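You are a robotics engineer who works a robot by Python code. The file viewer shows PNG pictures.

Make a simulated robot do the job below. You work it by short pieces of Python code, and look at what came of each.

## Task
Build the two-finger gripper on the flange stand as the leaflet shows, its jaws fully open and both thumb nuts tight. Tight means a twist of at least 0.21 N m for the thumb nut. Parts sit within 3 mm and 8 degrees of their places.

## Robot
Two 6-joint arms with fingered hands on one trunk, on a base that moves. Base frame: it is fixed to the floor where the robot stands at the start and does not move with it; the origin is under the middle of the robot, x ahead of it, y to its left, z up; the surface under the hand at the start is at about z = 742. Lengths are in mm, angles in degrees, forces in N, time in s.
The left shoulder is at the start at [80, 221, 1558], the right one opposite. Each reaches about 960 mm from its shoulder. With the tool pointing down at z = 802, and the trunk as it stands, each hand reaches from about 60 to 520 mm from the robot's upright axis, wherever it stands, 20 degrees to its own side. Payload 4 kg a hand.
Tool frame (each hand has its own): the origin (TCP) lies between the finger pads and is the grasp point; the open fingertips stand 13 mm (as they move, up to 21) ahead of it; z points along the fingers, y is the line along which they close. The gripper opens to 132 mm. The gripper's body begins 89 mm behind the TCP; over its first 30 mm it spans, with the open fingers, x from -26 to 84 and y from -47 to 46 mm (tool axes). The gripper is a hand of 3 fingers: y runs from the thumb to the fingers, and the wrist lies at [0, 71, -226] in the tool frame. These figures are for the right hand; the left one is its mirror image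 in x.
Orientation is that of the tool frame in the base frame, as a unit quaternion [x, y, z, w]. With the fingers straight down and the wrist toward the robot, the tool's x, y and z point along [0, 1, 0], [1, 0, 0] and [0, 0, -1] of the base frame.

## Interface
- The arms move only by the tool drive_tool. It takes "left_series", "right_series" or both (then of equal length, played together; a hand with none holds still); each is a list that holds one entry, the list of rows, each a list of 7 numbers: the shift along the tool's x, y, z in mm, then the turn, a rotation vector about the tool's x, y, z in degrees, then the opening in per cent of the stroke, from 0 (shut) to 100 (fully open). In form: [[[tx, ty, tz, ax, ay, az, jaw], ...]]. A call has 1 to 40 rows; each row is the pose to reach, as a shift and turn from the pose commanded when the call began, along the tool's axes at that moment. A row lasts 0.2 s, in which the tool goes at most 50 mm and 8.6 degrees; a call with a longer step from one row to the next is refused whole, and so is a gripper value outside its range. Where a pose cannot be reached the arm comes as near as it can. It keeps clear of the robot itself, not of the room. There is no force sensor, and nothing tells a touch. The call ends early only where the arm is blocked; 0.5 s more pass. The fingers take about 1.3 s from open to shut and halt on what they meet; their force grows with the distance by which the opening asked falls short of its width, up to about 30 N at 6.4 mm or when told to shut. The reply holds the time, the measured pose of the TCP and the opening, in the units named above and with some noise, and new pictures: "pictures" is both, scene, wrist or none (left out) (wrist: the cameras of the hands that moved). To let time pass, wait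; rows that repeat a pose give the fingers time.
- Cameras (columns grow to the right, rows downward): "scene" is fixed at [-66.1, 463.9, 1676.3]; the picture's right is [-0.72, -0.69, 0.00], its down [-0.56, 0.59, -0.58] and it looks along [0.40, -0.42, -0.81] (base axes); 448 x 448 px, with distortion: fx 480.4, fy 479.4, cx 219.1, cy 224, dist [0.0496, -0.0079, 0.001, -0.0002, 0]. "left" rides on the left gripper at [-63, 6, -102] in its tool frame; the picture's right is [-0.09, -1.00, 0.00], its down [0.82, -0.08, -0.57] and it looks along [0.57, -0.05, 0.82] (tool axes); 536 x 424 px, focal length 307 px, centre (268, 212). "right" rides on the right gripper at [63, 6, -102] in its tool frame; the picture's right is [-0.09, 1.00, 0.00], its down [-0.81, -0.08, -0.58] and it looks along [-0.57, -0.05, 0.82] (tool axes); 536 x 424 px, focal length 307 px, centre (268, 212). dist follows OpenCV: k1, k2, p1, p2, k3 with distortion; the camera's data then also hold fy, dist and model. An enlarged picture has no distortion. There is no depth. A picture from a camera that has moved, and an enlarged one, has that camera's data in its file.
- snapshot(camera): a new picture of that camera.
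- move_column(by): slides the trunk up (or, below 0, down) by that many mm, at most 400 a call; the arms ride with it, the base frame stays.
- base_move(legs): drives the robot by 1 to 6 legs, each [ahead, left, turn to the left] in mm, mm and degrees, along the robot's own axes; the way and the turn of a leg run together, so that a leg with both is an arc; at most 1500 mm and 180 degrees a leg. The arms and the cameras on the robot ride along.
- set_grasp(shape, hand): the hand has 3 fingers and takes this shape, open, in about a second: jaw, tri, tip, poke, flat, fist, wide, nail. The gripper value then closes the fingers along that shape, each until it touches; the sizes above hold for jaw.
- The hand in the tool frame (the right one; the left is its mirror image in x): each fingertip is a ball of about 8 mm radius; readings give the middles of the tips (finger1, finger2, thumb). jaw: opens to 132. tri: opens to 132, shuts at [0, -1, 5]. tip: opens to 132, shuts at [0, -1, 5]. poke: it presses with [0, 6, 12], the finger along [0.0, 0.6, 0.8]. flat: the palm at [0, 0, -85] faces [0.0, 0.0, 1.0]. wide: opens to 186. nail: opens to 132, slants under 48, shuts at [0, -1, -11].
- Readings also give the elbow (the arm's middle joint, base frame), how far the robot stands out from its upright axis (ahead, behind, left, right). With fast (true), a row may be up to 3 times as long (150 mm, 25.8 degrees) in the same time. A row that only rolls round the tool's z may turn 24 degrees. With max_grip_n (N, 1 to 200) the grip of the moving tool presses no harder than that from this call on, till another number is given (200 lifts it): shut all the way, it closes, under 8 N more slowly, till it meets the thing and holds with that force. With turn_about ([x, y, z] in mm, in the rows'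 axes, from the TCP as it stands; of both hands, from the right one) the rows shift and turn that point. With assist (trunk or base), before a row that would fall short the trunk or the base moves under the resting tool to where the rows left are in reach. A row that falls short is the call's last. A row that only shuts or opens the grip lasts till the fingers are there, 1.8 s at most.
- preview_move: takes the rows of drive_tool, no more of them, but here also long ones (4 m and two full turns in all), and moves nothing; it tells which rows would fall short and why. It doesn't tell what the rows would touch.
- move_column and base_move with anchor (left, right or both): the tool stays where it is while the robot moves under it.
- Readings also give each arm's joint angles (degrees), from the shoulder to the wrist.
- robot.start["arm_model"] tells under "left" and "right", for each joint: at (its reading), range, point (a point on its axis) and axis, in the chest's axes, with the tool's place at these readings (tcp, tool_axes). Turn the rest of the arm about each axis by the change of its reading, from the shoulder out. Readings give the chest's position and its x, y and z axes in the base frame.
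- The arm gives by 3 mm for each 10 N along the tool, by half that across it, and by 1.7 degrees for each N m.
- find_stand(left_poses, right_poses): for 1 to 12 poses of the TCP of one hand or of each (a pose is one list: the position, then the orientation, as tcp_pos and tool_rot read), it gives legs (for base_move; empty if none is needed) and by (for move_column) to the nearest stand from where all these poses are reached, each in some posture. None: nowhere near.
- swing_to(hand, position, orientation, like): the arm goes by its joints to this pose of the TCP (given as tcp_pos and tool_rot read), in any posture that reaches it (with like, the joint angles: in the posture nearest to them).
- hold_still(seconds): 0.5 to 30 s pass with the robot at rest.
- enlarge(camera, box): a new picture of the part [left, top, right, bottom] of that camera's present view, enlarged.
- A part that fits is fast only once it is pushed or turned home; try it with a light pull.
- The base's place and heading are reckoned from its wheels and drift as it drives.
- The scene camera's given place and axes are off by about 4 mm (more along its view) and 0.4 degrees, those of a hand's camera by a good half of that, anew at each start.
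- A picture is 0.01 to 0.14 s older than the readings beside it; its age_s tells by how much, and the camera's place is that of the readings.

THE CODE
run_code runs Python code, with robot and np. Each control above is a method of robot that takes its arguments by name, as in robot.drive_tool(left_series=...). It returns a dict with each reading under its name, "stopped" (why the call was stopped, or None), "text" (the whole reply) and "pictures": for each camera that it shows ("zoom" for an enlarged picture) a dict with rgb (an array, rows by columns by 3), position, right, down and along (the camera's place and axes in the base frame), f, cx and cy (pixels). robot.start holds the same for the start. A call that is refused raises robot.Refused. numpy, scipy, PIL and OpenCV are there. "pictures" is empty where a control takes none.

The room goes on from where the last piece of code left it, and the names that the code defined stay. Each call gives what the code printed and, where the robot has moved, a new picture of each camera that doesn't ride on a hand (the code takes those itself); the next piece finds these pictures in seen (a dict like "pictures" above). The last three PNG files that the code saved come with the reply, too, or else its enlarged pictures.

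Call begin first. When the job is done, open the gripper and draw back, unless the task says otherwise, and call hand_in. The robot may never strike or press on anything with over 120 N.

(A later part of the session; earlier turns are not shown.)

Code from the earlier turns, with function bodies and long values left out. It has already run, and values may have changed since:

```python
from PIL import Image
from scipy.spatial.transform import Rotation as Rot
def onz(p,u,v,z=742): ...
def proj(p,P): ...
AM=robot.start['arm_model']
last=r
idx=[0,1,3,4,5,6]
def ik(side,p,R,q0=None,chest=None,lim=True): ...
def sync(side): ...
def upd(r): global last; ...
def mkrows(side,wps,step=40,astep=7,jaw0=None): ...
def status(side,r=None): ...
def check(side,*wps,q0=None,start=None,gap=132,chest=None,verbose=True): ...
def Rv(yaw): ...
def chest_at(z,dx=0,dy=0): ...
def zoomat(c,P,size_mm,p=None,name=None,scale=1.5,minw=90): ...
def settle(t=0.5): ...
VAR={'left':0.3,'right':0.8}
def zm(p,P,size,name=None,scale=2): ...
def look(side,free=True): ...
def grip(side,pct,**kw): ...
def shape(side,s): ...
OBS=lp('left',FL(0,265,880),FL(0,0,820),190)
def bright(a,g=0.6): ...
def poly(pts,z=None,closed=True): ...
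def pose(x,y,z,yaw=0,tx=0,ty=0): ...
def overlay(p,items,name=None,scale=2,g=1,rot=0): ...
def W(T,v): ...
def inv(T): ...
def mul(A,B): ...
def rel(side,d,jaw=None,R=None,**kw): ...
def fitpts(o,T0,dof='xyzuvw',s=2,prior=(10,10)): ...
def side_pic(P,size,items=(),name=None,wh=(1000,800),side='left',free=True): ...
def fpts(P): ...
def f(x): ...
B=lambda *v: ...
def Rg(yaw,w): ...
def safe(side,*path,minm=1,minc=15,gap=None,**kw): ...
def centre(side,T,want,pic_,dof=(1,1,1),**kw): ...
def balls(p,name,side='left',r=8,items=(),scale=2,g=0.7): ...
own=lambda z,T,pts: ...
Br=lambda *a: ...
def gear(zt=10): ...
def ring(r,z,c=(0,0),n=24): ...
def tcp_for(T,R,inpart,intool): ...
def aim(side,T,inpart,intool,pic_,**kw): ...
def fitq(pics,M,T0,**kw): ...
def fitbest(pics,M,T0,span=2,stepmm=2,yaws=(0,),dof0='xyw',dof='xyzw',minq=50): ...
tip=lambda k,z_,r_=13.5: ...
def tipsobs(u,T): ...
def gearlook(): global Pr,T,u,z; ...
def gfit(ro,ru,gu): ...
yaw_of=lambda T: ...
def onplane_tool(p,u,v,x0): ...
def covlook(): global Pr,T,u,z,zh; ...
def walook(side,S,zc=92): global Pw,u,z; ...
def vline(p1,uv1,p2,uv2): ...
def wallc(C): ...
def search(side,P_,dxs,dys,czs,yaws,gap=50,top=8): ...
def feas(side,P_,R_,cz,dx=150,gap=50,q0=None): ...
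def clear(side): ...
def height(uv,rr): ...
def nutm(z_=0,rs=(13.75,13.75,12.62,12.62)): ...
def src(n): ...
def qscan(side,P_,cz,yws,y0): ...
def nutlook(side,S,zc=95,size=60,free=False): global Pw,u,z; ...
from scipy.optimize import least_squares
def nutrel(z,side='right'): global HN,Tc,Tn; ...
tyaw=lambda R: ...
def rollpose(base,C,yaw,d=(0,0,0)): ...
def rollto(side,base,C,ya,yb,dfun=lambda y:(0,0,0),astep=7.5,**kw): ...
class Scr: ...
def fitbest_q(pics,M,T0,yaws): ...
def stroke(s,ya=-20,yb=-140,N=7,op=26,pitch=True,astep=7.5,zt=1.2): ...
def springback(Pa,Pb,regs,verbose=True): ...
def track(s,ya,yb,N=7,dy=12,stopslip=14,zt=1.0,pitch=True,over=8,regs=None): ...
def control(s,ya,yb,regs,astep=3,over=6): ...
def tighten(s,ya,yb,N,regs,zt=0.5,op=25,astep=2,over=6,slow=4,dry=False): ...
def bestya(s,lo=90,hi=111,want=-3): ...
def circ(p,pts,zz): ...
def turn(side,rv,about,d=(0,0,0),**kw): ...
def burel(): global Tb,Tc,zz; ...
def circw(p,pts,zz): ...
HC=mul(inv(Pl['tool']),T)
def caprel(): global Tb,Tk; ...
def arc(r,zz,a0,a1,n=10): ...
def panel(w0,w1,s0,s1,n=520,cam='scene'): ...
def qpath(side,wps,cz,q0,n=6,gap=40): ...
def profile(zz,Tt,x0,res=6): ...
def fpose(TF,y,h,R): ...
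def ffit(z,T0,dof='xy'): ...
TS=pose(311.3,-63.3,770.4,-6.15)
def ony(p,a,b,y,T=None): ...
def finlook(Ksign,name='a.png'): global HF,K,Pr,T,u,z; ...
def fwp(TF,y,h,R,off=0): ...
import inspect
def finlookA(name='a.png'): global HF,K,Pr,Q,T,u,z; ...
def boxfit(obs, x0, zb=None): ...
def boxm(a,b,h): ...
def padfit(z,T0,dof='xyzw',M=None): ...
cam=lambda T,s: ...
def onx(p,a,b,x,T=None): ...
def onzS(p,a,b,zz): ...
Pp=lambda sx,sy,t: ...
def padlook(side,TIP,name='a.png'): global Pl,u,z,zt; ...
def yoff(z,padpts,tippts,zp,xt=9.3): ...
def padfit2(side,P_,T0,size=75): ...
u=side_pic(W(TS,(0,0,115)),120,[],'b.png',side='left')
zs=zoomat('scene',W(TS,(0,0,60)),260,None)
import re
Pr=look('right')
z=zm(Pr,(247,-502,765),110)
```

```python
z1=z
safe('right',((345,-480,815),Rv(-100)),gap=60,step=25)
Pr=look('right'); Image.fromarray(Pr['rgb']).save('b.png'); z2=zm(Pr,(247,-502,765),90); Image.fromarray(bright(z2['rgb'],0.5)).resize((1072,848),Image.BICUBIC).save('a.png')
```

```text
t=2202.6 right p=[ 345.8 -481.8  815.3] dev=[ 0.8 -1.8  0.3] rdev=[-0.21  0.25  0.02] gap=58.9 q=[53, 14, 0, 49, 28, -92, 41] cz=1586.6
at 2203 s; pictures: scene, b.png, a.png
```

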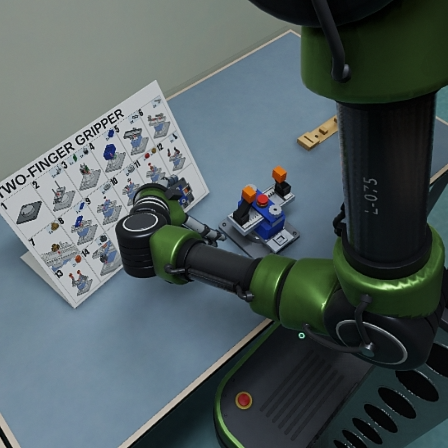

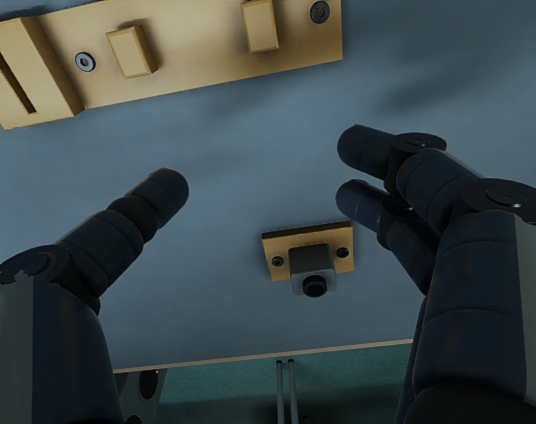

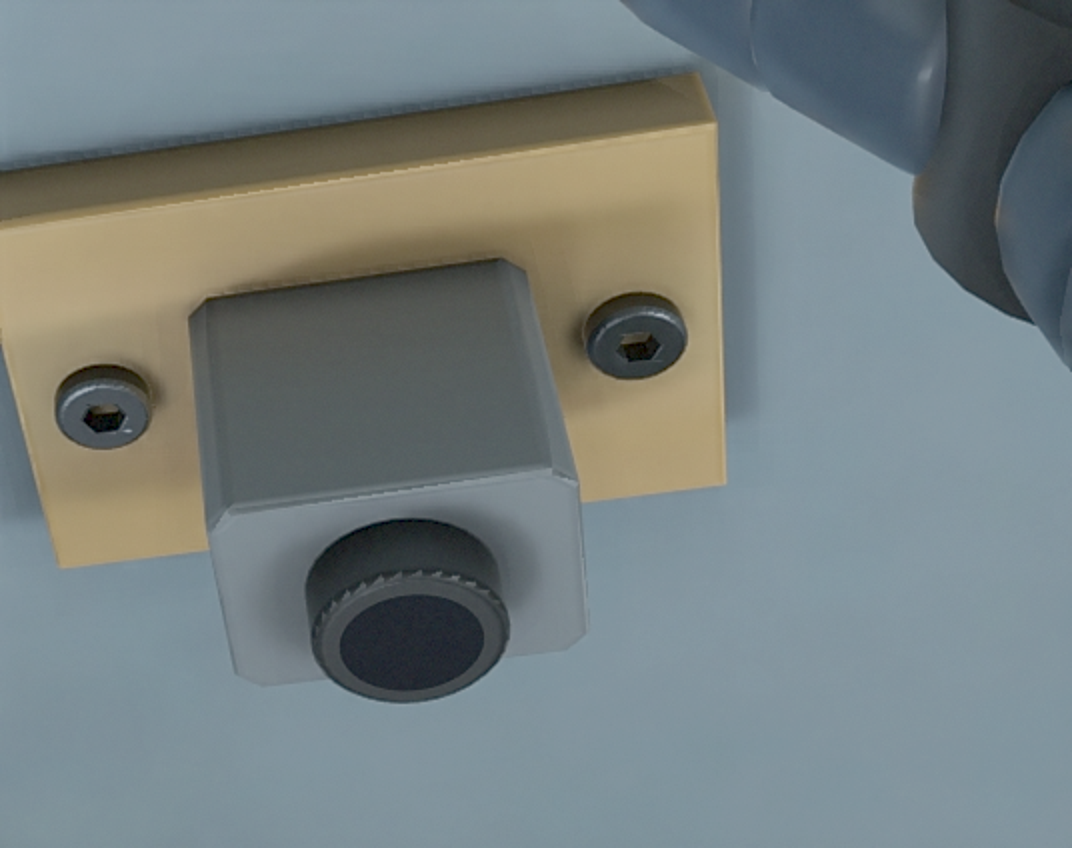

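```python
# part frame: x short side (toward +x base), y long side
def octp(k,a,b,c):
    return {'n+':(a/2,b/2-c),'n-':(a/2,-b/2+c),'s-n':(a/2-c,-b/2),'s+n':(a/2-c,b/2),'s-f':(-a/2+c,-b/2),'s+f':(-a/2+c,b/2),'f-':(-a/2,-b/2+c),'f+':(-a/2,b/2-c)}[k]
O1=[('n+',1,(271,486)),('n-',1,(520,399)),('s-n',1,(545,408)),('s+n',1,(265,505)),('s-f',1,(598,568)),('f-',1,(583,594)),('f+',1,(350,667)),('s+f',1,(328,657)),('n+',0,(283,392)),('n-',0,(508,311)),('s-n',0,(529,319))]
O2=[('n+',1,(229,508)),('n-',1,(554,468)),('s-n',1,(579,481)),('s+n',1,(208,528)),('s-f',1,(588,633)),('f-',1,(567,649)),('f+',1,(262,686)),('s+f',1,(237,674)),('n+',0,(208,298)),('n-',0,(501,258)),('s-n',0,(525,272)),('s+n',0,(189,318))]
def f(x):
    res=[]
    for p,O,lens,d in((z1,O1,(434,567),np.zeros(3)),(z2,O2,(412,642),x[9:12])):
        T=pose(x[0]+d[0],x[1]+d[1],x[2]+d[2],x[3])
        for k,t,uv in O+[('lens',0,lens)]:
            Wp=W(T,(0,0,x[7]+x[8])) if k=='lens' else W(T,octp(k,x[4],x[5],x[6])+(t*x[7],))
            res+=list((proj(p,Wp)-np.array(uv)/2)*((Wp-p['position'])@p['along'])/p['f'])
    return np.r_[res,0.1*x[9:12]]
r_=least_squares(f,[247,-502,750,-5,24,30,2,26,8,0,0,0]); xc=r_.x; print(np.round(xc,2),np.round(np.abs(r_.fun).max(),2))
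print('holder corner',onz(z2,698/2,72/2,741.5),[np.round(onz(z2,717/2,123/2,zz),1) for zz in (747,749,751)])
for (dx,dy) in ((0,0),(-80,0),(-130,0),(-130,100),(-80,120),(0,150)):
    for cz in (1587,1520):
        P_=W(TS,(-71,0,37))-[dx,dy,0]
        print(dx,dy,cz,end=' '); qpath('right',[(P_,98)],cz,[-2,3,0,69,-41,-81,-73])
qpath('right',[((247,-502,775),100),((247,-502,830),100)],1587,[22,-4,0,88,-40,-74,-100])
qpath('right',[((247,-502,775),100),((247,-502,830),100)],1520,[22,-4,0,88,-40,-74,-100])
print({k:v for k,v in last.items() if 'stand' in k or 'base' in k})
```

```text
[ 245.76 -489.28  753.84   -5.22   21.51   29.      1.83   24.49    6.27    0.55    0.67    0.03] 0.33
holder corner [ 261.42 -522.25  741.5 ] [array([ 260. , -522.5,  747. ]), array([ 261.7, -522.2,  749. ]), array([ 263.4, -521.9,  751. ])]
0 0 1587    [241. -56. 807.] 98 [-57, -8, 0, 74, -25, -97, -37] m 18 leaf 226 e 0.0
0 0 1520    [241. -56. 807.] 98 [-57, -13, 0, 90, -26, -108, -42] m 7 leaf 226 e 0.0
-80 0 1587    [321. -56. 807.] 98 [-45, -1, 0, 66, -31, -92, -46] m 23 leaf 151 e 0.0
-80 0 1520    [321. -56. 807.] 98 [-45, -6, 0, 83, -31, -103, -53] m 12 leaf 151 e 0.0
-130 0 1587    [371. -56. 807.] 98 [-40, 6, 0, 58, -33, -88, -50] m 27 leaf 106 e 0.0
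-130 0 1520    [371. -56. 807.] 98 [-40, 0, 0, 77, -34, -99, -57] m 16 leaf 106 e 0.0
-130 100 1587    [ 371. -156.  807.] 98 [-25, -3, 0, 69, -38, -82, -61] m 33 leaf 117 e 0.0
-130 100 1520    [ 371. -156.  807.] 98 [-25, -8, 0, 86, -38, -91, -69] m 24 leaf 117 e 0.0
-80 120 1587    [ 321. -176.  807.] 98 [-26, -12, 0, 76, -38, -82, -60] m 33 leaf 166 e 0.0
-80 120 1520    [ 321. -176.  807.] 98 [-26, -16, 0, 93, -38, -91, -67] m 24 leaf 166 e 0.0
0 150 1587    [ 241. -206.  807.] 98 [-29, -23, 0, 85, -37, -81, -56] m 34 leaf 248 e 0.0
0 150 1520    [ 241. -206.  807.] 98 [-29, -28, 0, 101, -37, -90, -63] m 25 leaf 248 e 0.0
   [ 247 -502  775] 100 [54, -7, 0, 66, -38, -27, -125] m 47 leaf 421 e 0.0
   [ 247 -502  830] 100 [54, -12, 0, 81, -29, -36, -136] m 36 leaf 439 e 0.0
   [ 247 -502  775] 100 [54, -13, 0, 84, -27, -37, -137] m 35 leaf 421 e 0.0
   [ 247 -502  830] 100 [54, -16, 0, 97, -23, -46, -143] m 29 leaf 439 e 0.0
{'stands out': [433.0, 290.0, 329.0, 617.0]}
at 2203 s; pictures: none, as the robot has not moved
```

```python
CA,CB,CH,CC,CL=22,29.7,25.1,1.9,6.4
def Ryy(a): return Rot.from_euler('y',a,degrees=True).as_matrix()
PHI=15.8; TILT=-8
def camR(Tp,tilt=TILT): return Tp[1]@Ryy(tilt)@Rg(90+PHI,30)
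PIN=np.array([-1.0,0,19.0]); AIMC=np.array([-6.1,-0.4,4.5])
def campose(Tp,d=(0,0,0),tilt=TILT):
    R=camR(Tp,tilt); return (W(Tp,PIN+np.array(d,float))-R@AIMC,R)
TC=pose(245.0,-489.5,750,-5.2); SEATC=mul(TS,pose(-65,0,13,0))
path=[((420,-330,850),Rv(-95)),((450,-280,845),Rv(-60)),((450,-280,845),Rv(-5)),((450,-280,845),Rv(50)),((420,-300,850),Rv(100)),campose(TC,(0,0,70)),campose(TC),campose(TC,(0,0,70)),((240,-300,850),camR(SEATC)),campose(SEATC,(-14,-100,45)),campose(SEATC,(-14,0,45)),campose(SEATC,(-14,0,12)),campose(SEATC)]
check('right',*path,gap=40)
rows=mkrows('right',path,200,30)[0]; print(len(rows))
print(robot.preview_move(right_series=[rows])['text'][:900])
```

```text
wp [ 420. -330.  850.] q [29, 4, 0, 68, 36, -91, 61] margin 22 leaf 226 err 0.0
  wp [ 450. -280.  845.] q [17, 12, 0, 57, 26, -99, 40] margin 16 leaf 167 err 0.0
  wp [ 450. -280.  845.] q [9, 17, 0, 50, -2, -107, -4] margin 8 leaf 151 err 0.0
  wp [ 450. -280.  845.] q [1, 11, 0, 59, -30, -96, -47] margin 9 leaf 137 err 0.0
  wp [ 420. -300.  850.] q [2, -4, 0, 78, -42, -70, -88] margin 24 leaf 147 err 0.0
  wp [ 237.4  -490.27  842.64] q [61, -17, 0, 87, -11, -31, -152] margin 20 leaf 231 err 0.0
  wp [ 237.4  -490.27  772.64] q [61, -11, 0, 68, -18, -18, -144] margin 23 leaf 429 err 0.0
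  wp [ 237.4  -490.27  842.64] q [61, -17, 0, 87, -11, -31, -152] margin 20 leaf 435 err 0.0
  wp [ 240. -300.  850.] q [8, -33, 0, 98, -46, -54, -81] margin 30 leaf 308 err 0.0
  wp [ 214.43 -154.9   851.04] q [-55, -28, 0, 96, -32, -94, -37] margin 21 leaf 272 err 0.0
  wp [225.14 -55.48 851.04] q [-66, -16, 0, 88, -27, -103, -30] margin 12 leaf 256 err 0.0
  wp [225.14 -55.48 818.04] q [-66, -13, 0, 80, -26, -98, -27] margin 17 leaf 245 err 0.0
  wp [239.06 -56.98 806.04] q [-63, -12, 0, 76, -28, -94, -29] margin 21 leaf 229 err 0.0
18
right hand would fall short: row 9, 10, 11, 12, 13, 14, 15, 16, 17, 18 (row 9: joint 6 at its end (1 is at the shoulder); short by 3.0 mm and 70.0 degrees; another posture of the arm reaches the last pose; with assist the robot looks for a place from which the rows are in reach)
right fingertips at the last pose, as now bent (base frame): [[221.0, -20.0, 801.0], [245.0, -15.0, 804.0], [246.0, -93.0, 803.0]]
at 2203 s; pictures: scene
```

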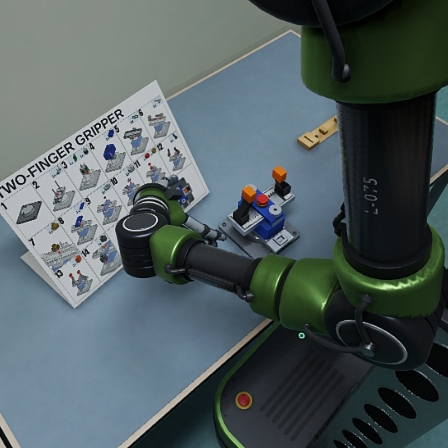

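```python
def qpath2(side,wps,cz,q0,off=(0,0,0),n=5):
    rg=np.array(AM[side]['range']); ch=chest_at(cz,0,0); q=np.array(q0,float); prev=None
    for (P_,R_) in wps:
        P_=np.array(P_,float)-off; mm=999
        for t in ((np.arange(n)+1)/n if prev else [1]):
            Pt=P_ if not prev else prev[0]+(P_-prev[0])*t; Rt_=R_ if not prev else prev[1]@Rot.from_rotvec(Rot.from_matrix(prev[1].T@R_).as_rotvec()*t).as_matrix()
            q,e=ik(side,Pt,Rt_,q,ch,lim=False); mm=min(mm,np.minimum(q-rg[:,0],rg[:,1]-q)[idx].min())
        prev=(P_,R_); print('  ',np.round(P_+off),np.round(q).astype(int).tolist(),'m',round(mm),'e',round(e,1))
    return q
rows=mkrows('right',path[:7],60,12)[0]; print(len(rows))
print(robot.preview_move(right_series=[rows])['text'][:600])
for off in ((-100,0,0),(-100,80,0)):
    print(off); qpath2('right',[((350+off[0]+100,-300+off[1],850),Rv(100))]+path[5:],1587,[2,-4,0,78,-42,-70,-88],np.array(off))
safe('right',((270,-490,850),Rv(-125)),gap=60,step=25)
Pr=look('right'); Image.fromarray(bright(Pr['rgb'],0.6)).resize((1072,848),Image.BICUBIC).save('a.png')
for uv in ((268,420),(268,380),(268,340),(150,420),(400,420)): print(uv,np.round(onz(Pr,*uv,0)))
```

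```text
28
right hand would fall short: row 20, 21, 22, 23, 24, 25, 26, 27, 28 (row 20: joint 6 at its end (1 is at the shoulder); short by 1.0 mm and 81.0 degrees; another posture of the arm reaches the last pose; with assist the robot looks for a place from which the rows are in reach)
right fingertips at the last pose, as now bent (base frame): [[219.0, -454.0, 767.0], [243.0, -449.0, 771.0], [245.0, -527.0, 770.0]]
(-100, 0, 0)
   [ 350. -300.  850.] [2, 0, 0, 72, -42, -69, -88] m 46 e 0.0
   [ 237. -490.  843.] [44, -8, 0, 79, -28, -37, -125] m 47 e 0.0
   [ 237. -490.  773.] [44, -1, 0, 59, -41, -26, -110] m 49 e 0.0
   [ 237. -490.  843.] [44, -8, 0, 79, -28, -37, -125] m 47 e 0.0
   [ 240. -300.  850.] [4, -20, 0, 91, -43, -60, -83] m 46 e 0.0
   [ 214. -155.  851.] [-34, -18, 0, 90, -39, -85, -55] m 30 e 0.0
   [225. -55. 851.] [-48, -8, 0, 81, -34, -95, -45] m 20 e 0.0
   [225. -55. 818.] [-48, -5, 0, 72, -34, -90, -41] m 21 e 0.0
   [239. -57. 806.] [-46, -3, 0, 67, -35, -87, -42] m 26 e 0.0
(-100, 80, 0)
   [ 350. -220.  850.] [2, 0, 0, 72, -42, -69, -88] m 46 e 0.0
   [ 237. -490.  843.] [53, 1, 0, 70, -20, -33, -139] m 33 e 0.0
   [ 237. -490.  773.] [53, 10, 0, 45, -35, -19, -122] m 35 e 0.0
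   [ 237. -490.  843.] [53, 1, 0, 70, -20, -33, -139] m 33 e 0.0
   [ 240. -300.  850.] [24, -17, 0, 89, -39, -49, -101] m 40 e 0.0
   [ 214. -155.  851.] [-14, -23, 0, 93, -43, -72, -68] m 43 e 0.0
   [225. -55. 851.] [-36, -16, 0, 88, -38, -87, -54] m 28 e 0.0
   [225. -55. 818.] [-36, -13, 0, 79, -39, -83, -50] m 29 e 0.0
   [239. -57. 806.] [-34, -11, 0, 75, -39, -80, -50] m 33 e 0.0
t=2204.4 right p=[ 269.5 -492.2  853.4] dev=[-0.5 -2.2  3.4] rdev=[ 0.18  0.18 -0.17] gap=58.9 q=[66, 1, 0, 73, 34, -96, 56] cz=1585.5
Traceback (most recent call last):
  File "code35", line 45, in look
    return pic(side,free=free)
  File "code35", line 31, in pic
    g=gpose(p,side)
  File "code34", line 17, in gpose
    R=camR(p)@HEG[side].T; return p['position']-R@CAMP[side],R
      ~~~~^^^
  File "code424", line 4, in camR
    def camR(Tp,tilt=TILT): return Tp[1]@Ryy(tilt)@Rg(90+PHI,30)
                                   ~~^^^
KeyError: 1
at 2205 s; pictures: scene
```

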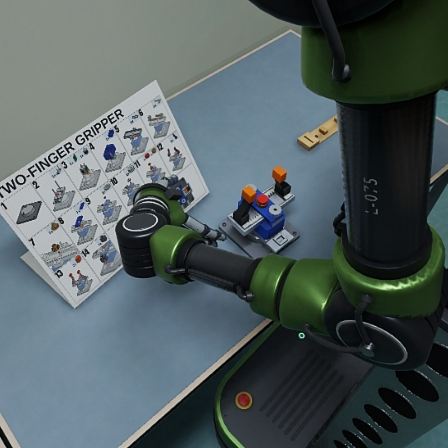

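```python
import types
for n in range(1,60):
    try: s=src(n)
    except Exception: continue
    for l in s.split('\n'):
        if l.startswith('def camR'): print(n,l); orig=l
pinR=lambda Tp,tilt=None: Tp[1]@Ryy(TILT if tilt is None else tilt)@Rg(90+PHI,30)
exec(orig)
def campose(Tp,d=(0,0,0),tilt=None):
    R=pinR(Tp,tilt); return (W(Tp,PIN+np.array(d,float))-R@AIMC,R)
def names(co):
    s=set(co.co_names)
    for c in co.co_consts:
        if isinstance(c,types.CodeType): s|=names(c)
    return s
new={'cam','PHI','TILT','PIN','CA','CB','CH','CC','CL','TC','PA','PB','PH','path','rows','x','z1','obs','Ryy','GH','HP','TP','f','c','dl','yw','cs','Rt','onx','yoff','O1','O2','xc','octp','boxfit','boxm'}
for k,v in list(globals().items()):
    if isinstance(v,types.FunctionType) and v.__code__.co_filename.startswith('code') and int(v.__code__.co_filename[4:])<363:
        u_=names(v.__code__)&new
        if u_: print(k,v.__code__.co_filename,u_)
```

```text
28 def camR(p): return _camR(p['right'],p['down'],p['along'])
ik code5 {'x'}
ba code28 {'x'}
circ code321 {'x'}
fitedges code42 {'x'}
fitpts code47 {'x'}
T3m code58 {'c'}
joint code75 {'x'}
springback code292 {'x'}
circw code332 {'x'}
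at 2205 s; pictures: none, as the robot has not moved
```

```python
Pr=look('right'); Image.fromarray(bright(Pr['rgb'],0.6)).resize((1072,848),Image.BICUBIC).save('a.png')
for uv in ((268,420),(268,380),(268,340),(150,420),(400,420)): print(uv,np.round(onz(Pr,*uv,0)))
```

```text
(268, 420) [-1617.  1111.     0.]
(268, 380) [-1172.   732.     0.]
(268, 340) [-844.  452.    0.]
(150, 420) [-1054.  1763.     0.]
(400, 420) [-2250.   379.     0.]
at 2205 s; pictures: scene, a.png
```

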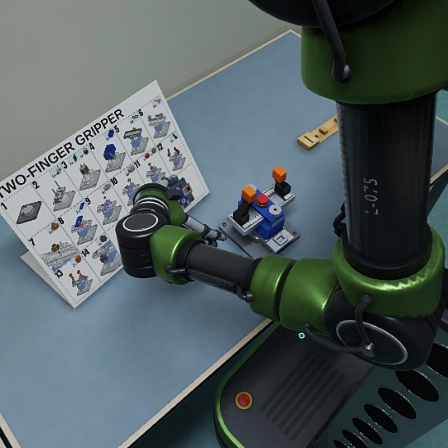

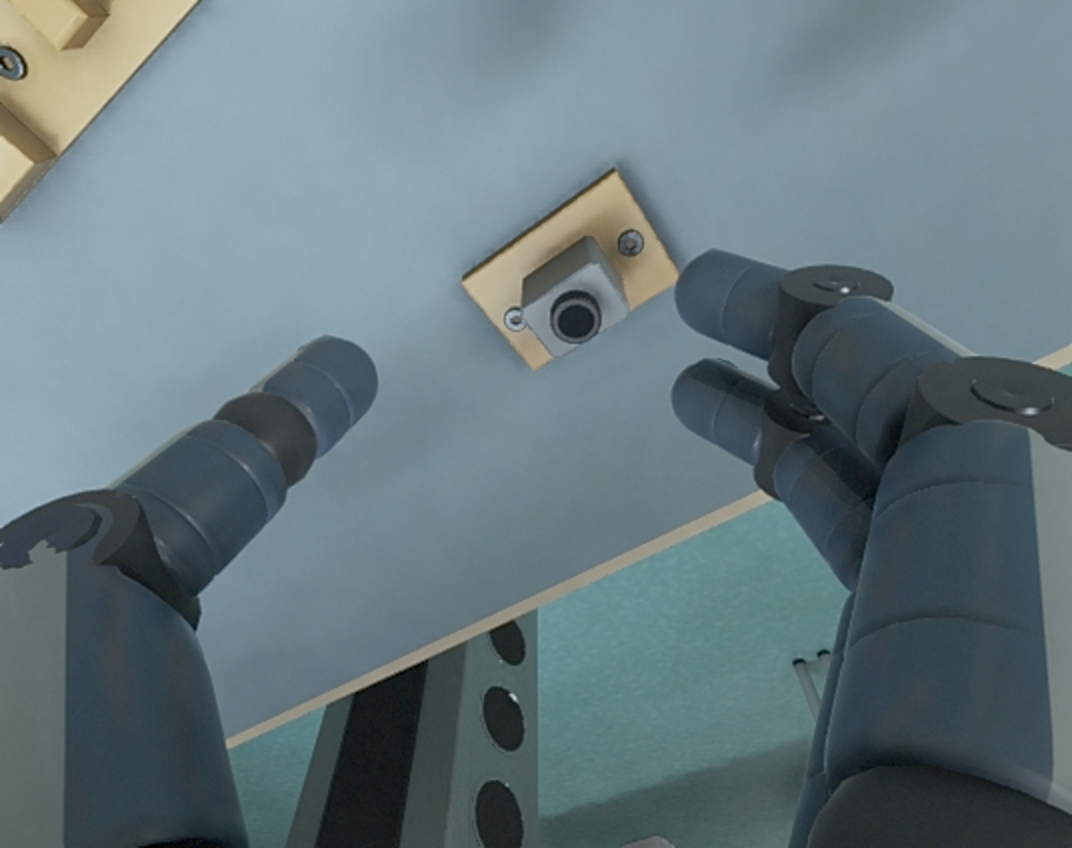

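```python
safe('left',((350,165,915),Rv(105)))
safe('right',((340,-420,860),Rv(-105)),((450,-285,845),Rv(-60)),((450,-285,845),Rv(-5)),gap=60)
safe('right',((450,-285,845),Rv(50)),((420,-340,850),Rv(100)),gap=60)
r=upd(robot.base_move(legs=[[-100,0,0]])); print(r['stopped'],r['chest position'])
settle(1.0)
for s in('left','right'): sync(s); VAR[s]=2; status(s)
```

```text
t=2207.9 left p=[349.3 162.2 915.1] dev=[-0.7 -2.8  0.1] rdev=[-0.03  0.23  0.17] gap=130.7 q=[2, -19, 0, 102, 40, -77, 96] cz=1586.0
t=2212.1 right p=[ 449.7 -280.7  846.1] dev=[-0.3  4.3  1.1] rdev=[ 0.    0.   -0.11] gap=58.9 q=[9, 16, 0, 52, -3, -108, -4] cz=1584.8
t=2215.8 right p=[ 418.1 -336.9  850.3] dev=[-1.9  3.1  0.3] rdev=[-0.24  0.09 -0.02] gap=58.9 q=[8, -4, 0, 78, -42, -66, -93] cz=1584.9
None [-95.4, 0.7, 1585.2]
t=2218.7 left p=[248.8 164.2 913.3] dev=[0. 0. 0.] rdev=[0. 0. 0.] gap=130.7 q=[2, -19, 0, 102, 40, -77, 96] cz=1585.6
t=2218.7 right p=[ 318.5 -336.4  850.1] dev=[0. 0. 0.] rdev=[0. 0. 0.] gap=58.9 q=[8, -4, 0, 78, -42, -66, -93] cz=1585.6
at 2219 s; pictures: scene
```

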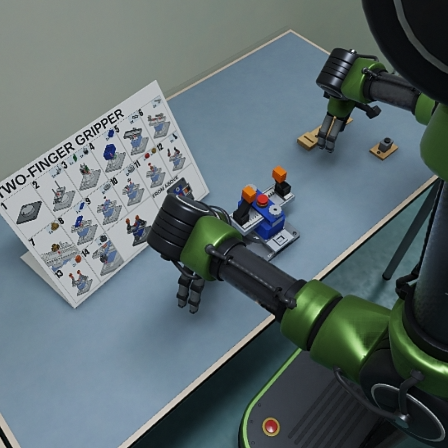

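```python
OBS4=(OBS[0]+TS[1]@np.array([-60,5,-30.]),OBS[1])
safe('left',(OBS4[0]+[0,25,50],OBS4[1]),OBS4)
grip('right',36,max_grip_n=8)
safe('right',((240,-300,860),pinR(SEATC)),campose(SEATC,(-22,-100,50)),campose(SEATC,(-22,0,50)),gap=50,step=22)
Pr=look('right'); Image.fromarray(Pr['rgb']).save('c.png'); z=zm(Pr,W(SEATC,(0,0,0)),80); Image.fromarray(bright(z['rgb'],0.7)).resize((1072,848),Image.BICUBIC).save('a.png')
u=side_pic(W(SEATC,(0,0,35)),130,[],'b.png',side='left')
```

```text
t=2221.9 left p=[266.4  94.4 818.1] dev=[-0.2  -1.13  0.48] rdev=[-0.03 -0.13 -0.13] gap=130.7 q=[11, -11, 0, 62, 90, -49, 104] cz=1585.6
 grip 36 gap 46.8 [[11.0, 31.3, 3.8], [-12.2, 31.6, 4.8], [-0.4, -33.5, 4.2]] 
t=2226.7 right p=[216.5 -55.2 855.5] dev=[-0.69 -0.58 -0.54] rdev=[0.01 0.09 0.09] gap=47.1 q=[-50, -9, 0, 83, -34, -96, -44] cz=1586.7
at 2228 s; pictures: scene, c.png, a.png, b.png
```

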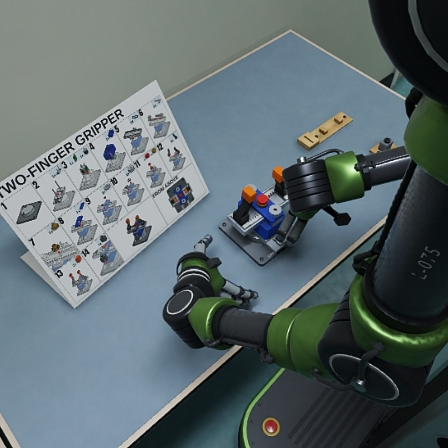

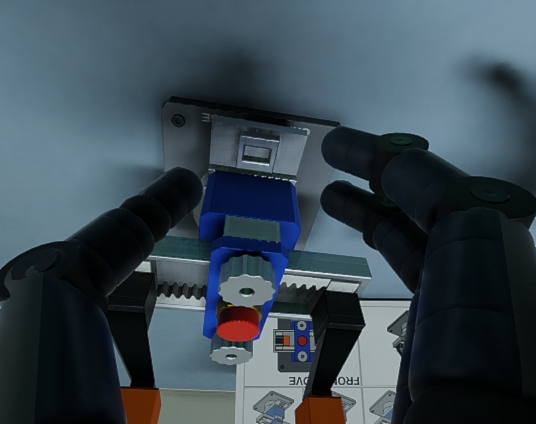

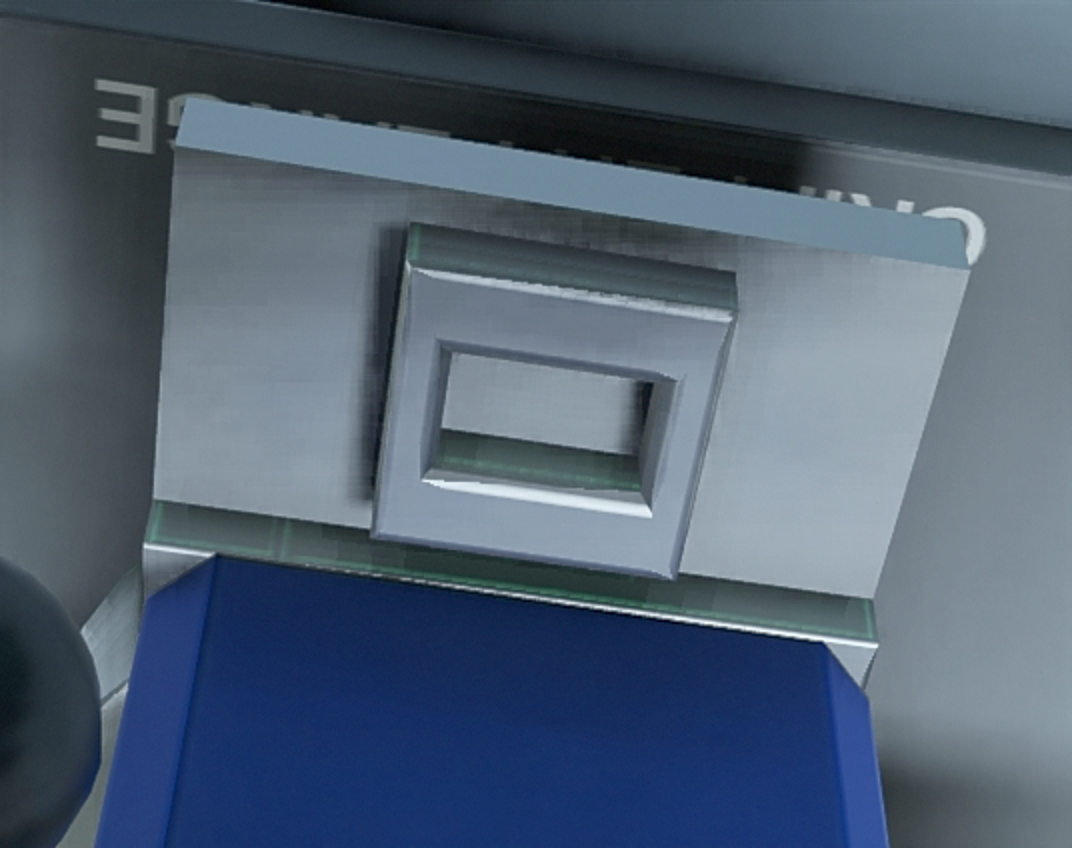

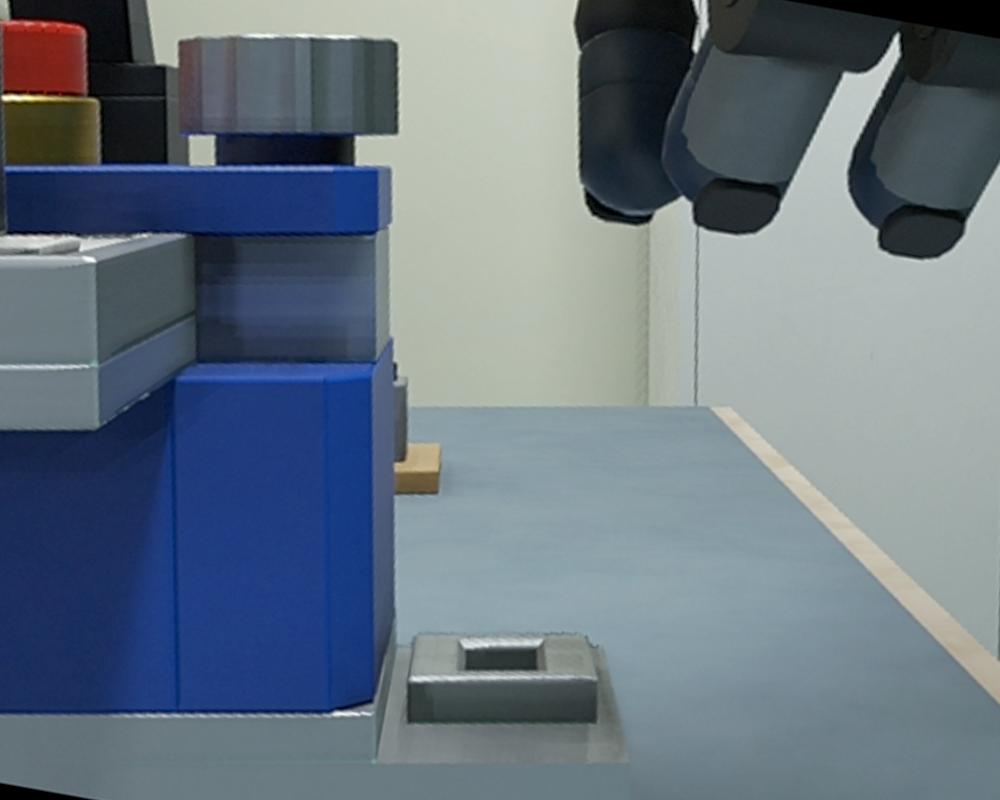

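```python
print('plate top',ony(u,300,712,29),'shelf',ony(u,380,763,29),ony(u,628,763,29),'boss',ony(u,408,722,12),ony(u,597,722,12),ony(u,408,677,12),ony(u,597,677,12),'housing top',ony(u,328,378,29),ony(u,374,378,24),'nut',ony(u,398,100,0))
for zz in (12,13,14):
    print(zz,[np.round(onzS(z,a/2,b/2,zz),1)[:2].tolist() for a,b in ((438,339),(686,378),(651,517),(421,481))],[np.round(onzS(z,a/2,b/2,zz),1)[:2].tolist() for a,b in ((408,263),(738,313),(676,580),(370,537))])
print([np.round(onzS(z,a/2,b/2,8),1)[:2].tolist() for a,b in ((175,146),(969,268),(874,600),(154,499))])
print(W(inv(TS),u['position']))
```

```text
plate top [-41.45  29.    14.26] shelf [-50.86  29.     8.08] [-80.22  29.     8.1 ] boss [-53.39  12.     8.39] [-77.29  12.     8.4 ] [-53.42  12.    14.21] [-77.26  12.    14.22] housing top [-45.13  29.    53.92] [-50.15  24.    53.39] nut [-51.96   0.    86.62]
12 [[-70.2, -8.3], [-70.2, 10.3], [-57.7, 10.1], [-57.8, -7.9]] [[-75.9, -11.2], [-76.2, 12.9], [-52.2, 13.2], [-52.0, -11.1]]
13 [[-70.8, -8.3], [-70.8, 10.1], [-58.3, 9.9], [-58.4, -7.9]] [[-76.5, -11.2], [-76.8, 12.8], [-52.9, 13.0], [-52.7, -11.1]]
14 [[-71.4, -8.3], [-71.4, 10.0], [-59.0, 9.8], [-59.1, -8.0]] [[-77.0, -11.3], [-77.3, 12.6], [-53.5, 12.8], [-53.4, -11.2]]
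[[-79.9, -28.5], [-80.7, 29.6], [-50.3, 30.2], [-49.8, -28.1]]
[-65.62 269.36  79.17]
at 2228 s; pictures: none, as the robot has not moved
```

```python
SEATC=mul(TS,pose(-65.3,0.8,14.2,0.3))
def octa(a,b,c): return [(a/2,b/2-c),(a/2,-b/2+c),(a/2-c,-b/2),(-a/2+c,-b/2),(-a/2,-b/2+c),(-a/2,b/2-c),(-a/2+c,b/2),(a/2-c,b/2)]
seg=lambda a,b:(np.array(a,float),np.array(b,float))
M_cam=poly(octa(CA,CB,CC),CH)+[seg((-CA/2,-CB/2+CC,0),(-CA/2,CB/2-CC,0))]+ring(7.7,CH+CL)
safe('right',campose(SEATC,(-22,-100,52)),((240,-300,860),pinR(SEATC)),campose(TC,(0,0,45)),gap=50,step=25)
Pr=look('right'); z=zm(Pr,W(TC,(0,0,15)),85); overlay(z,[(M_cam,TC)],'a.png',g=0.5); Image.fromarray(Pr['rgb']).save('b.png')
```

```text
t=2232.2 right p=[ 236.4 -489.1  819.4] dev=[-1.    1.17  1.76] rdev=[ 0.11 -0.26 -0.17] gap=47.1 q=[45, -6, 0, 74, -30, -34, -122] cz=1585.6
at 2233 s; pictures: scene, a.png, b.png
```

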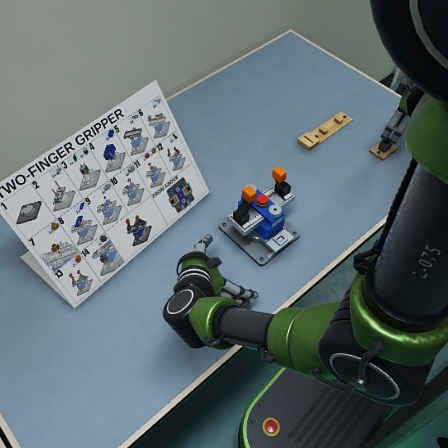

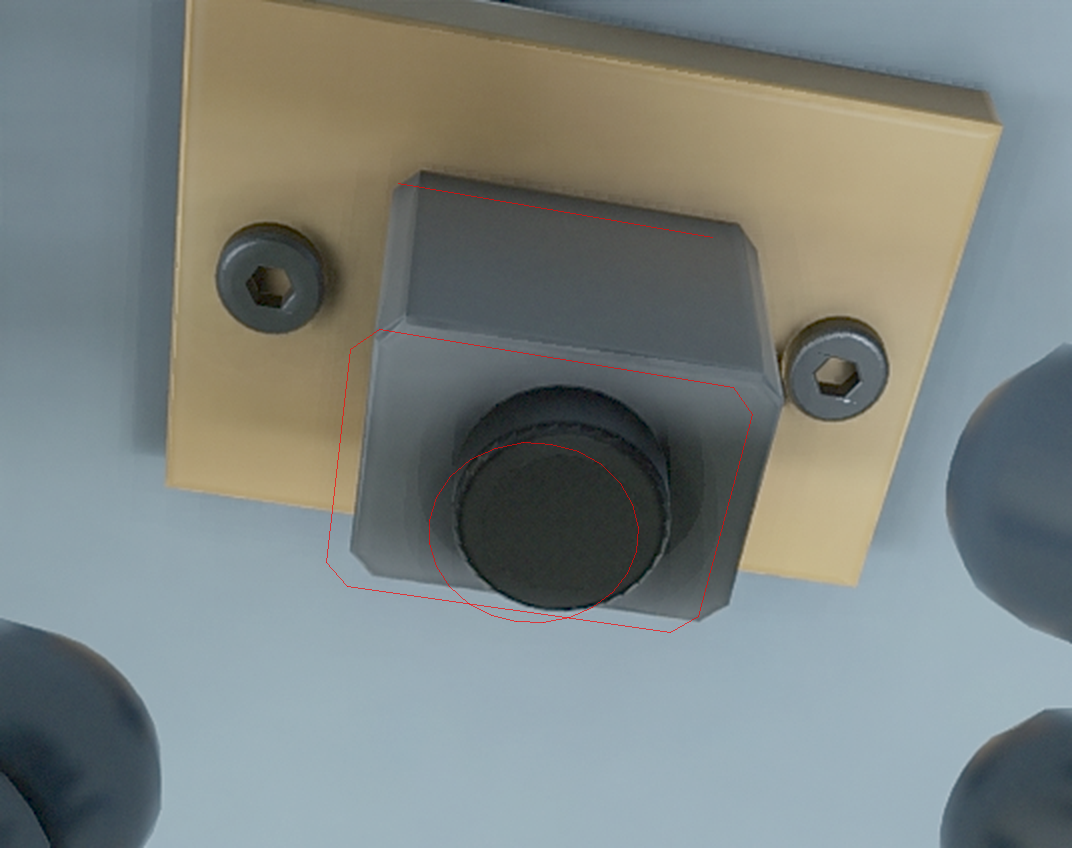

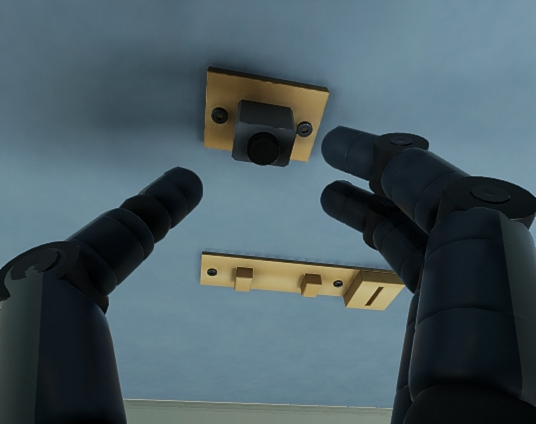

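```python
O=[('f-',0,(421,171)),('f+',0,(740,224)),('s-f',0,(394,188)),('s+f',0,(757,248)),('f-',1,(405,319)),('f+',1,(765,373)),('s-f',1,(374,338)),('s+f',1,(783,401)),('s+n',1,(729,604)),('n+',1,(698,621)),('n-',1,(372,574)),('s-n',1,(350,551))]
T=fitpts([(z,octp(k,CA,CB,CC)+(t*CH,),uv) for k,t,uv in O],TC,dof='xyzw')
M_cam=poly(octa(CA,CB,CC),CH)+[seg((-CA/2,-CB/2+CC,0),(-CA/2,CB/2-CC,0)),seg((-CA/2+CC,-CB/2,0),(-CA/2+CC,-CB/2,CH)),seg((-CA/2+CC,CB/2,0),(-CA/2+CC,CB/2,CH))]+ring(7.8,CH+CL)
TC=padfit(z,T,'xyzw',M_cam); overlay(z,[(M_cam,TC)],'b.png',g=0.5)
safe('right',campose(TC,(0,0,11)),gap=50,step=8)
Pr=look('right'); z=zm(Pr,W(TC,(-4,0,18)),95); T=padfit(z,TC,'xyzw',M_cam); print(W(inv(Pr['tool']),W(T,PIN)))
balls(z,'a.png','right',items=[(M_cam,T)],g=0.5)
```

```text
pts [ 243.21 -487.62  750.94] yaw -4.81 tilt(x,y) -0.00,0.00 res [0.11 0.15 0.08 0.09 0.22 0.14 0.19 0.1  0.2  0.12 0.22 0.14]
pad [ 243.14 -487.68  751.11] yaw -4.71 tilt(x,y) -0.00,0.00 85.0
t=2234.1 right p=[ 234.7 -488.8  786.5] dev=[-0.84 -0.29  1.74] rdev=[ 0.18 -0.13 -0.19] gap=47.1 q=[45, -4, 0, 65, -36, -28, -116] cz=1585.6
pad [ 242.8  -487.86  750.16] yaw -4.73 tilt(x,y) -0.00,0.00 91.0
[-4.79 -0.1  16.74]
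at 2235 s; pictures: scene, b.png, a.png
```

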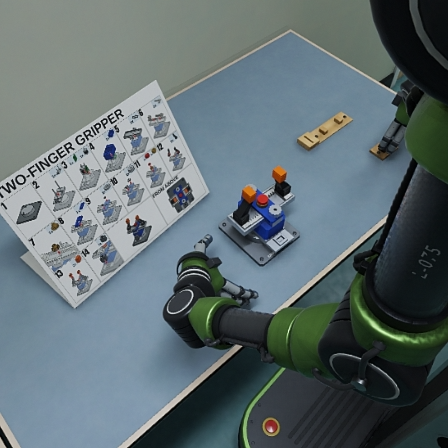

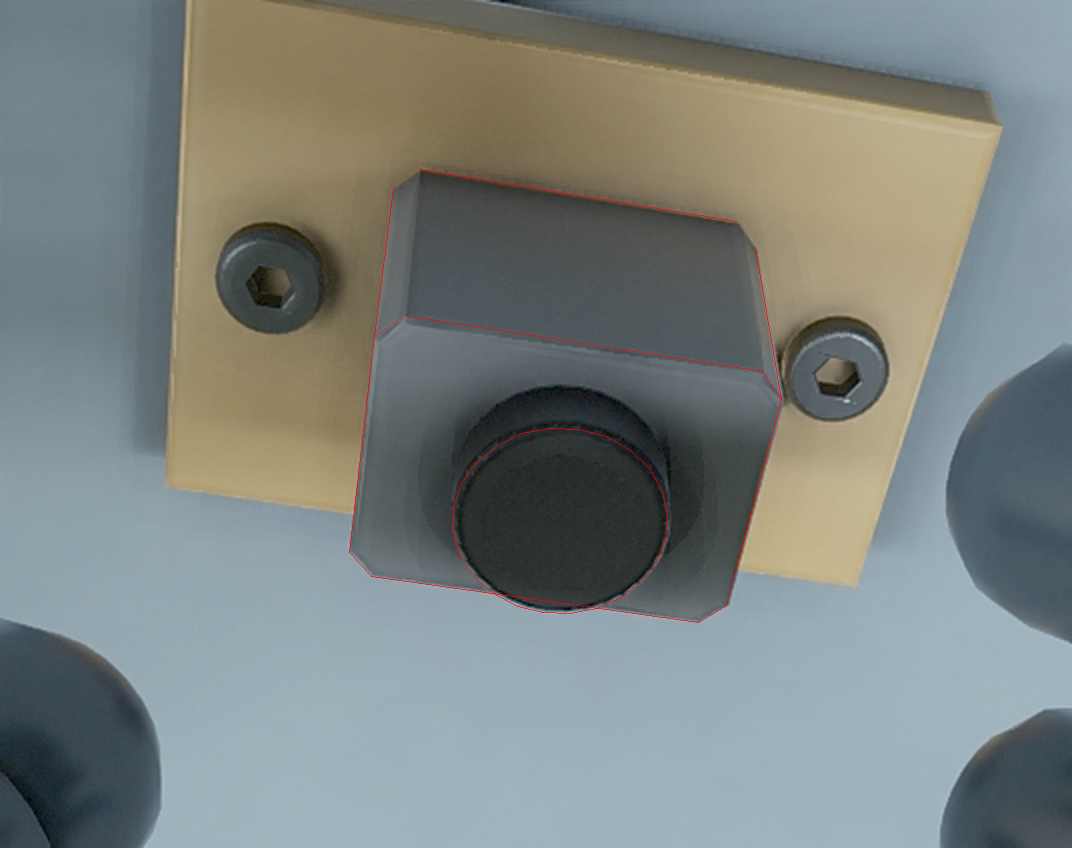

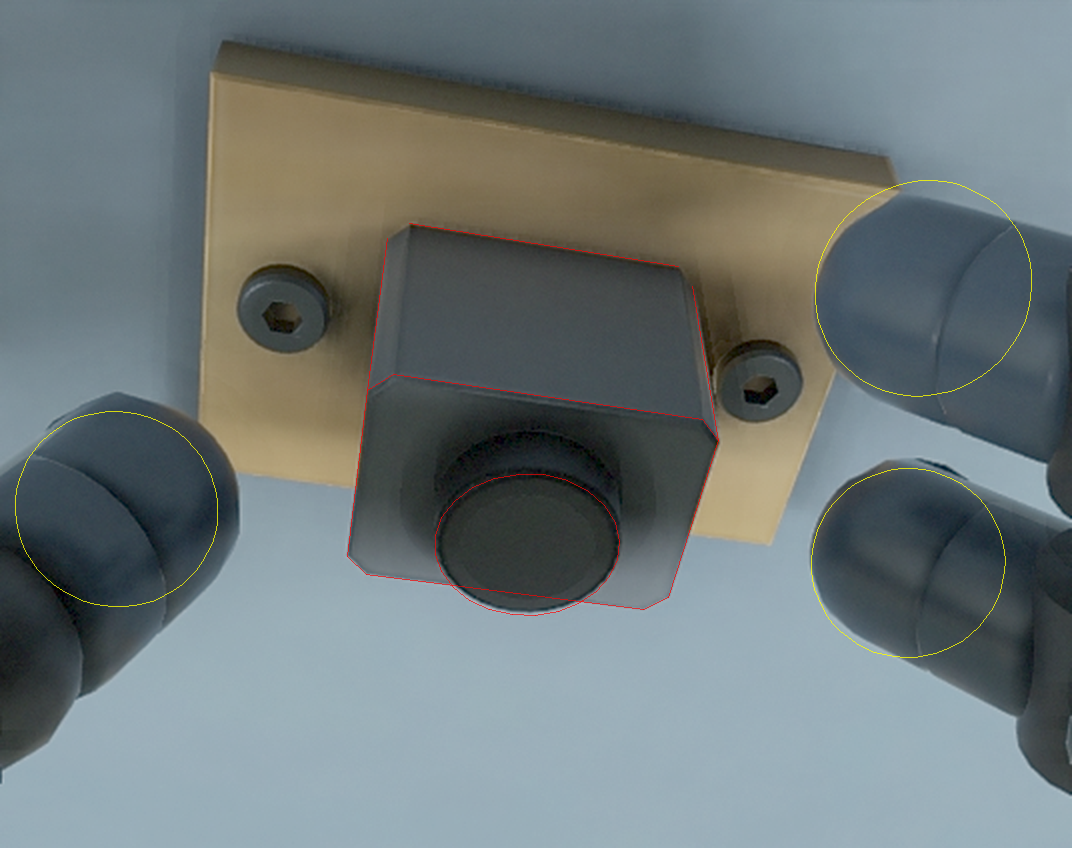

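```python
aim('right',T,PIN,AIMC,Pr,step=3)
Pr=look('right'); z=zm(Pr,W(TC,(-4,0,18)),95); T=padfit(z,T,'xyzw',M_cam); h=W(inv(Pr['tool']),W(T,PIN)); print(h)
for _ in range(2):
  if np.linalg.norm(h-AIMC)>0.7:
    aim('right',T,PIN,AIMC,Pr,step=2,free=False)
    Pr=look('right',False); z=zm(Pr,W(TC,(-4,0,18)),95); T=padfit(z,T,'xyzw',M_cam); h=W(inv(Pr['tool']),W(T,PIN)); print(h)
assert np.linalg.norm(h-AIMC)<1.3
H0=mul(inv(Pr['tool']),T)
grip('right',24,max_grip_n=10)
Pr=look('right',False); z=zm(Pr,W(TC,(-6,0,18)),85); T=padfit(z,mul(Pr['tool'],H0),'xyzw',M_cam); print(W(inv(Pr['tool']),W(T,PIN)))
print('tips in part frame',[np.round(W(inv(T),W(Pr['tool'],t)),1).tolist() for t in last['right_fingertips']])
balls(z,'a.png','right',items=[(M_cam,T)],g=0.5)
```

```text
t=2236.1 right p=[ 236.5 -489.4  773.8] dev=[ 1.3  -0.72  1.01] rdev=[ 0.14 -0.1  -0.14] gap=47.1 q=[45, -2, 0, 60, -39, -26, -112] cz=1585.6
pad [ 242.55 -487.8   750.48] yaw -4.71 tilt(x,y) -0.00,0.00 91.0
[-5.57  0.14  4.12]
t=2237.1 right p=[ 236.7 -488.9  774.1] dev=[ 1.75 -0.29  0.99] rdev=[ 0.11 -0.07 -0.1 ] gap=47.1 q=[45, -2, 0, 61, -39, -26, -112] cz=1585.6
pad [ 242.99 -488.56  749.54] yaw -4.71 tilt(x,y) -0.00,0.00 88.0
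[-5.32 -0.25  4.34]
t=2238.1 right p=[ 236.1 -489.1  774.3] dev=[ 1.96 -0.49  1.14] rdev=[ 0.11 -0.07 -0.1 ] gap=47.1 q=[45, -2, 0, 61, -39, -26, -112] cz=1585.6
pad [ 243.56 -487.83  750.42] yaw -4.68 tilt(x,y) -0.00,0.00 87.0
[-5.92 -0.09  4.73]
 grip 24 gap 32.2 [[12.2, 23.0, 4.5], [-12.3, 23.3, 5.6], [0.2, -24.2, 3.4]] 
pad [ 243.42 -487.46  750.54] yaw -4.83 tilt(x,y) -0.00,-0.00 86.0
[-5.87  0.3   4.6 ]
tips in part frame [[-23.8, 18.1, 14.9], [-1.7, 24.7, 19.2], [-0.4, -26.6, 19.3]]
at 2240 s; pictures: scene, a.png
```

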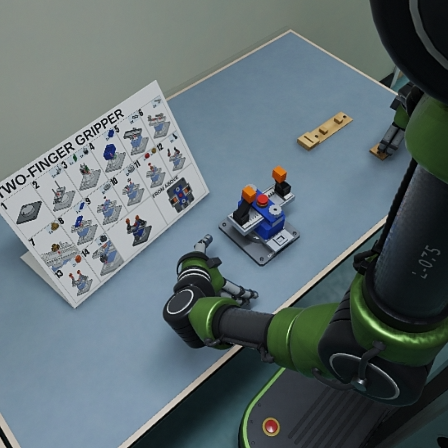

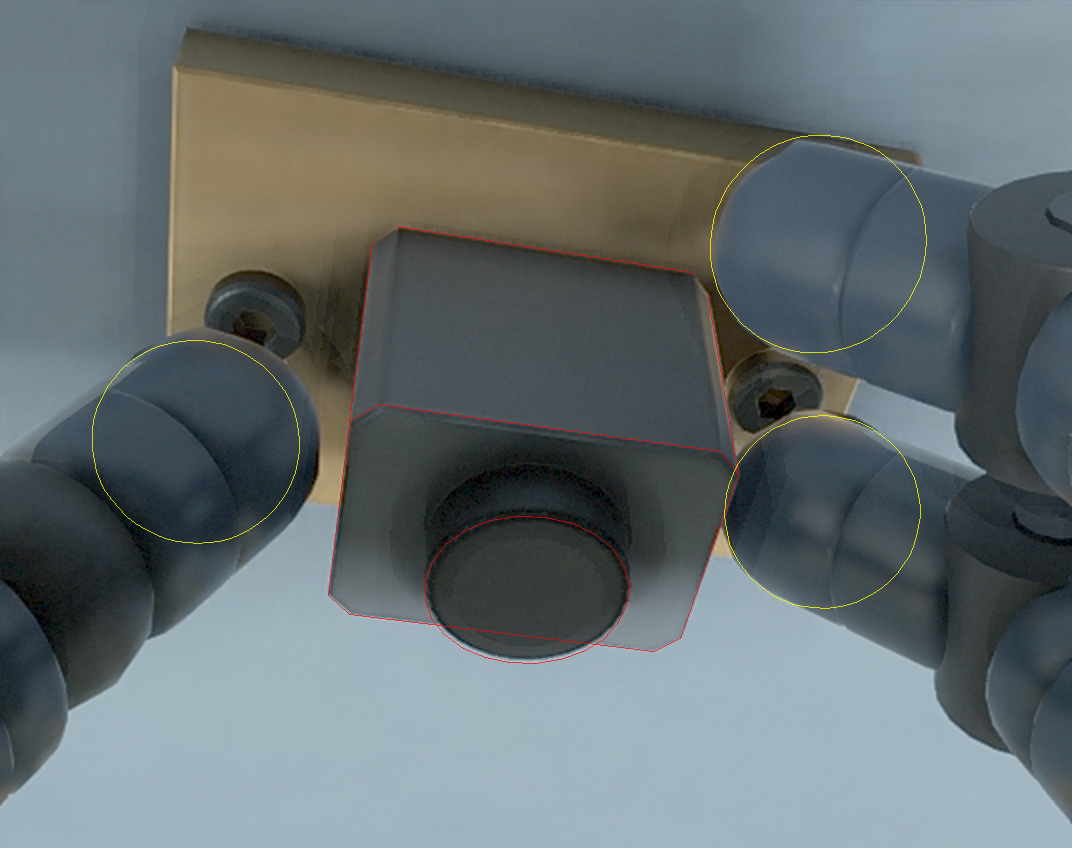

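```python
grip('right',17.5,max_grip_n=10); settle(0.7)
def camlook(name='a.png',free=False,size=85):
    global Pr,z,T,HC
    Pr=look('right',free); z=zm(Pr,W(Pr['tool'],(-1,-2,6)),size); T=padfit(z,mul(Pr['tool'],HC),'xyzuvw',M_cam); HC=mul(inv(Pr['tool']),T); print('pin in tool',W(HC,PIN),'gap',last['right_finger_gap'])
    print('tips in part frame',[np.round(W(inv(HC),t),1).tolist() for t in last['right_fingertips']])
    balls(z,name,'right',items=[(M_cam,T)],g=0.5)
HC=mul(inv(Pr['tool']),T); camlook()
```

```text
grip 17.5 gap 23.3 [[12.2, 15.2, 4.3], [-11.7, 20.8, 5.9], [-0.3, -21.3, 3.5]] 
pad [ 243.09 -487.07  751.01] yaw -5.28 tilt(x,y) -1.76,-0.50 76.0
pin in tool [-5.88  0.87  4.65] gap 24.1
tips in part frame [[-22.2, 8.7, 18.1], [-0.9, 21.0, 20.3], [-0.8, -23.3, 17.9]]
at 2244 s; pictures: scene, a.png
```

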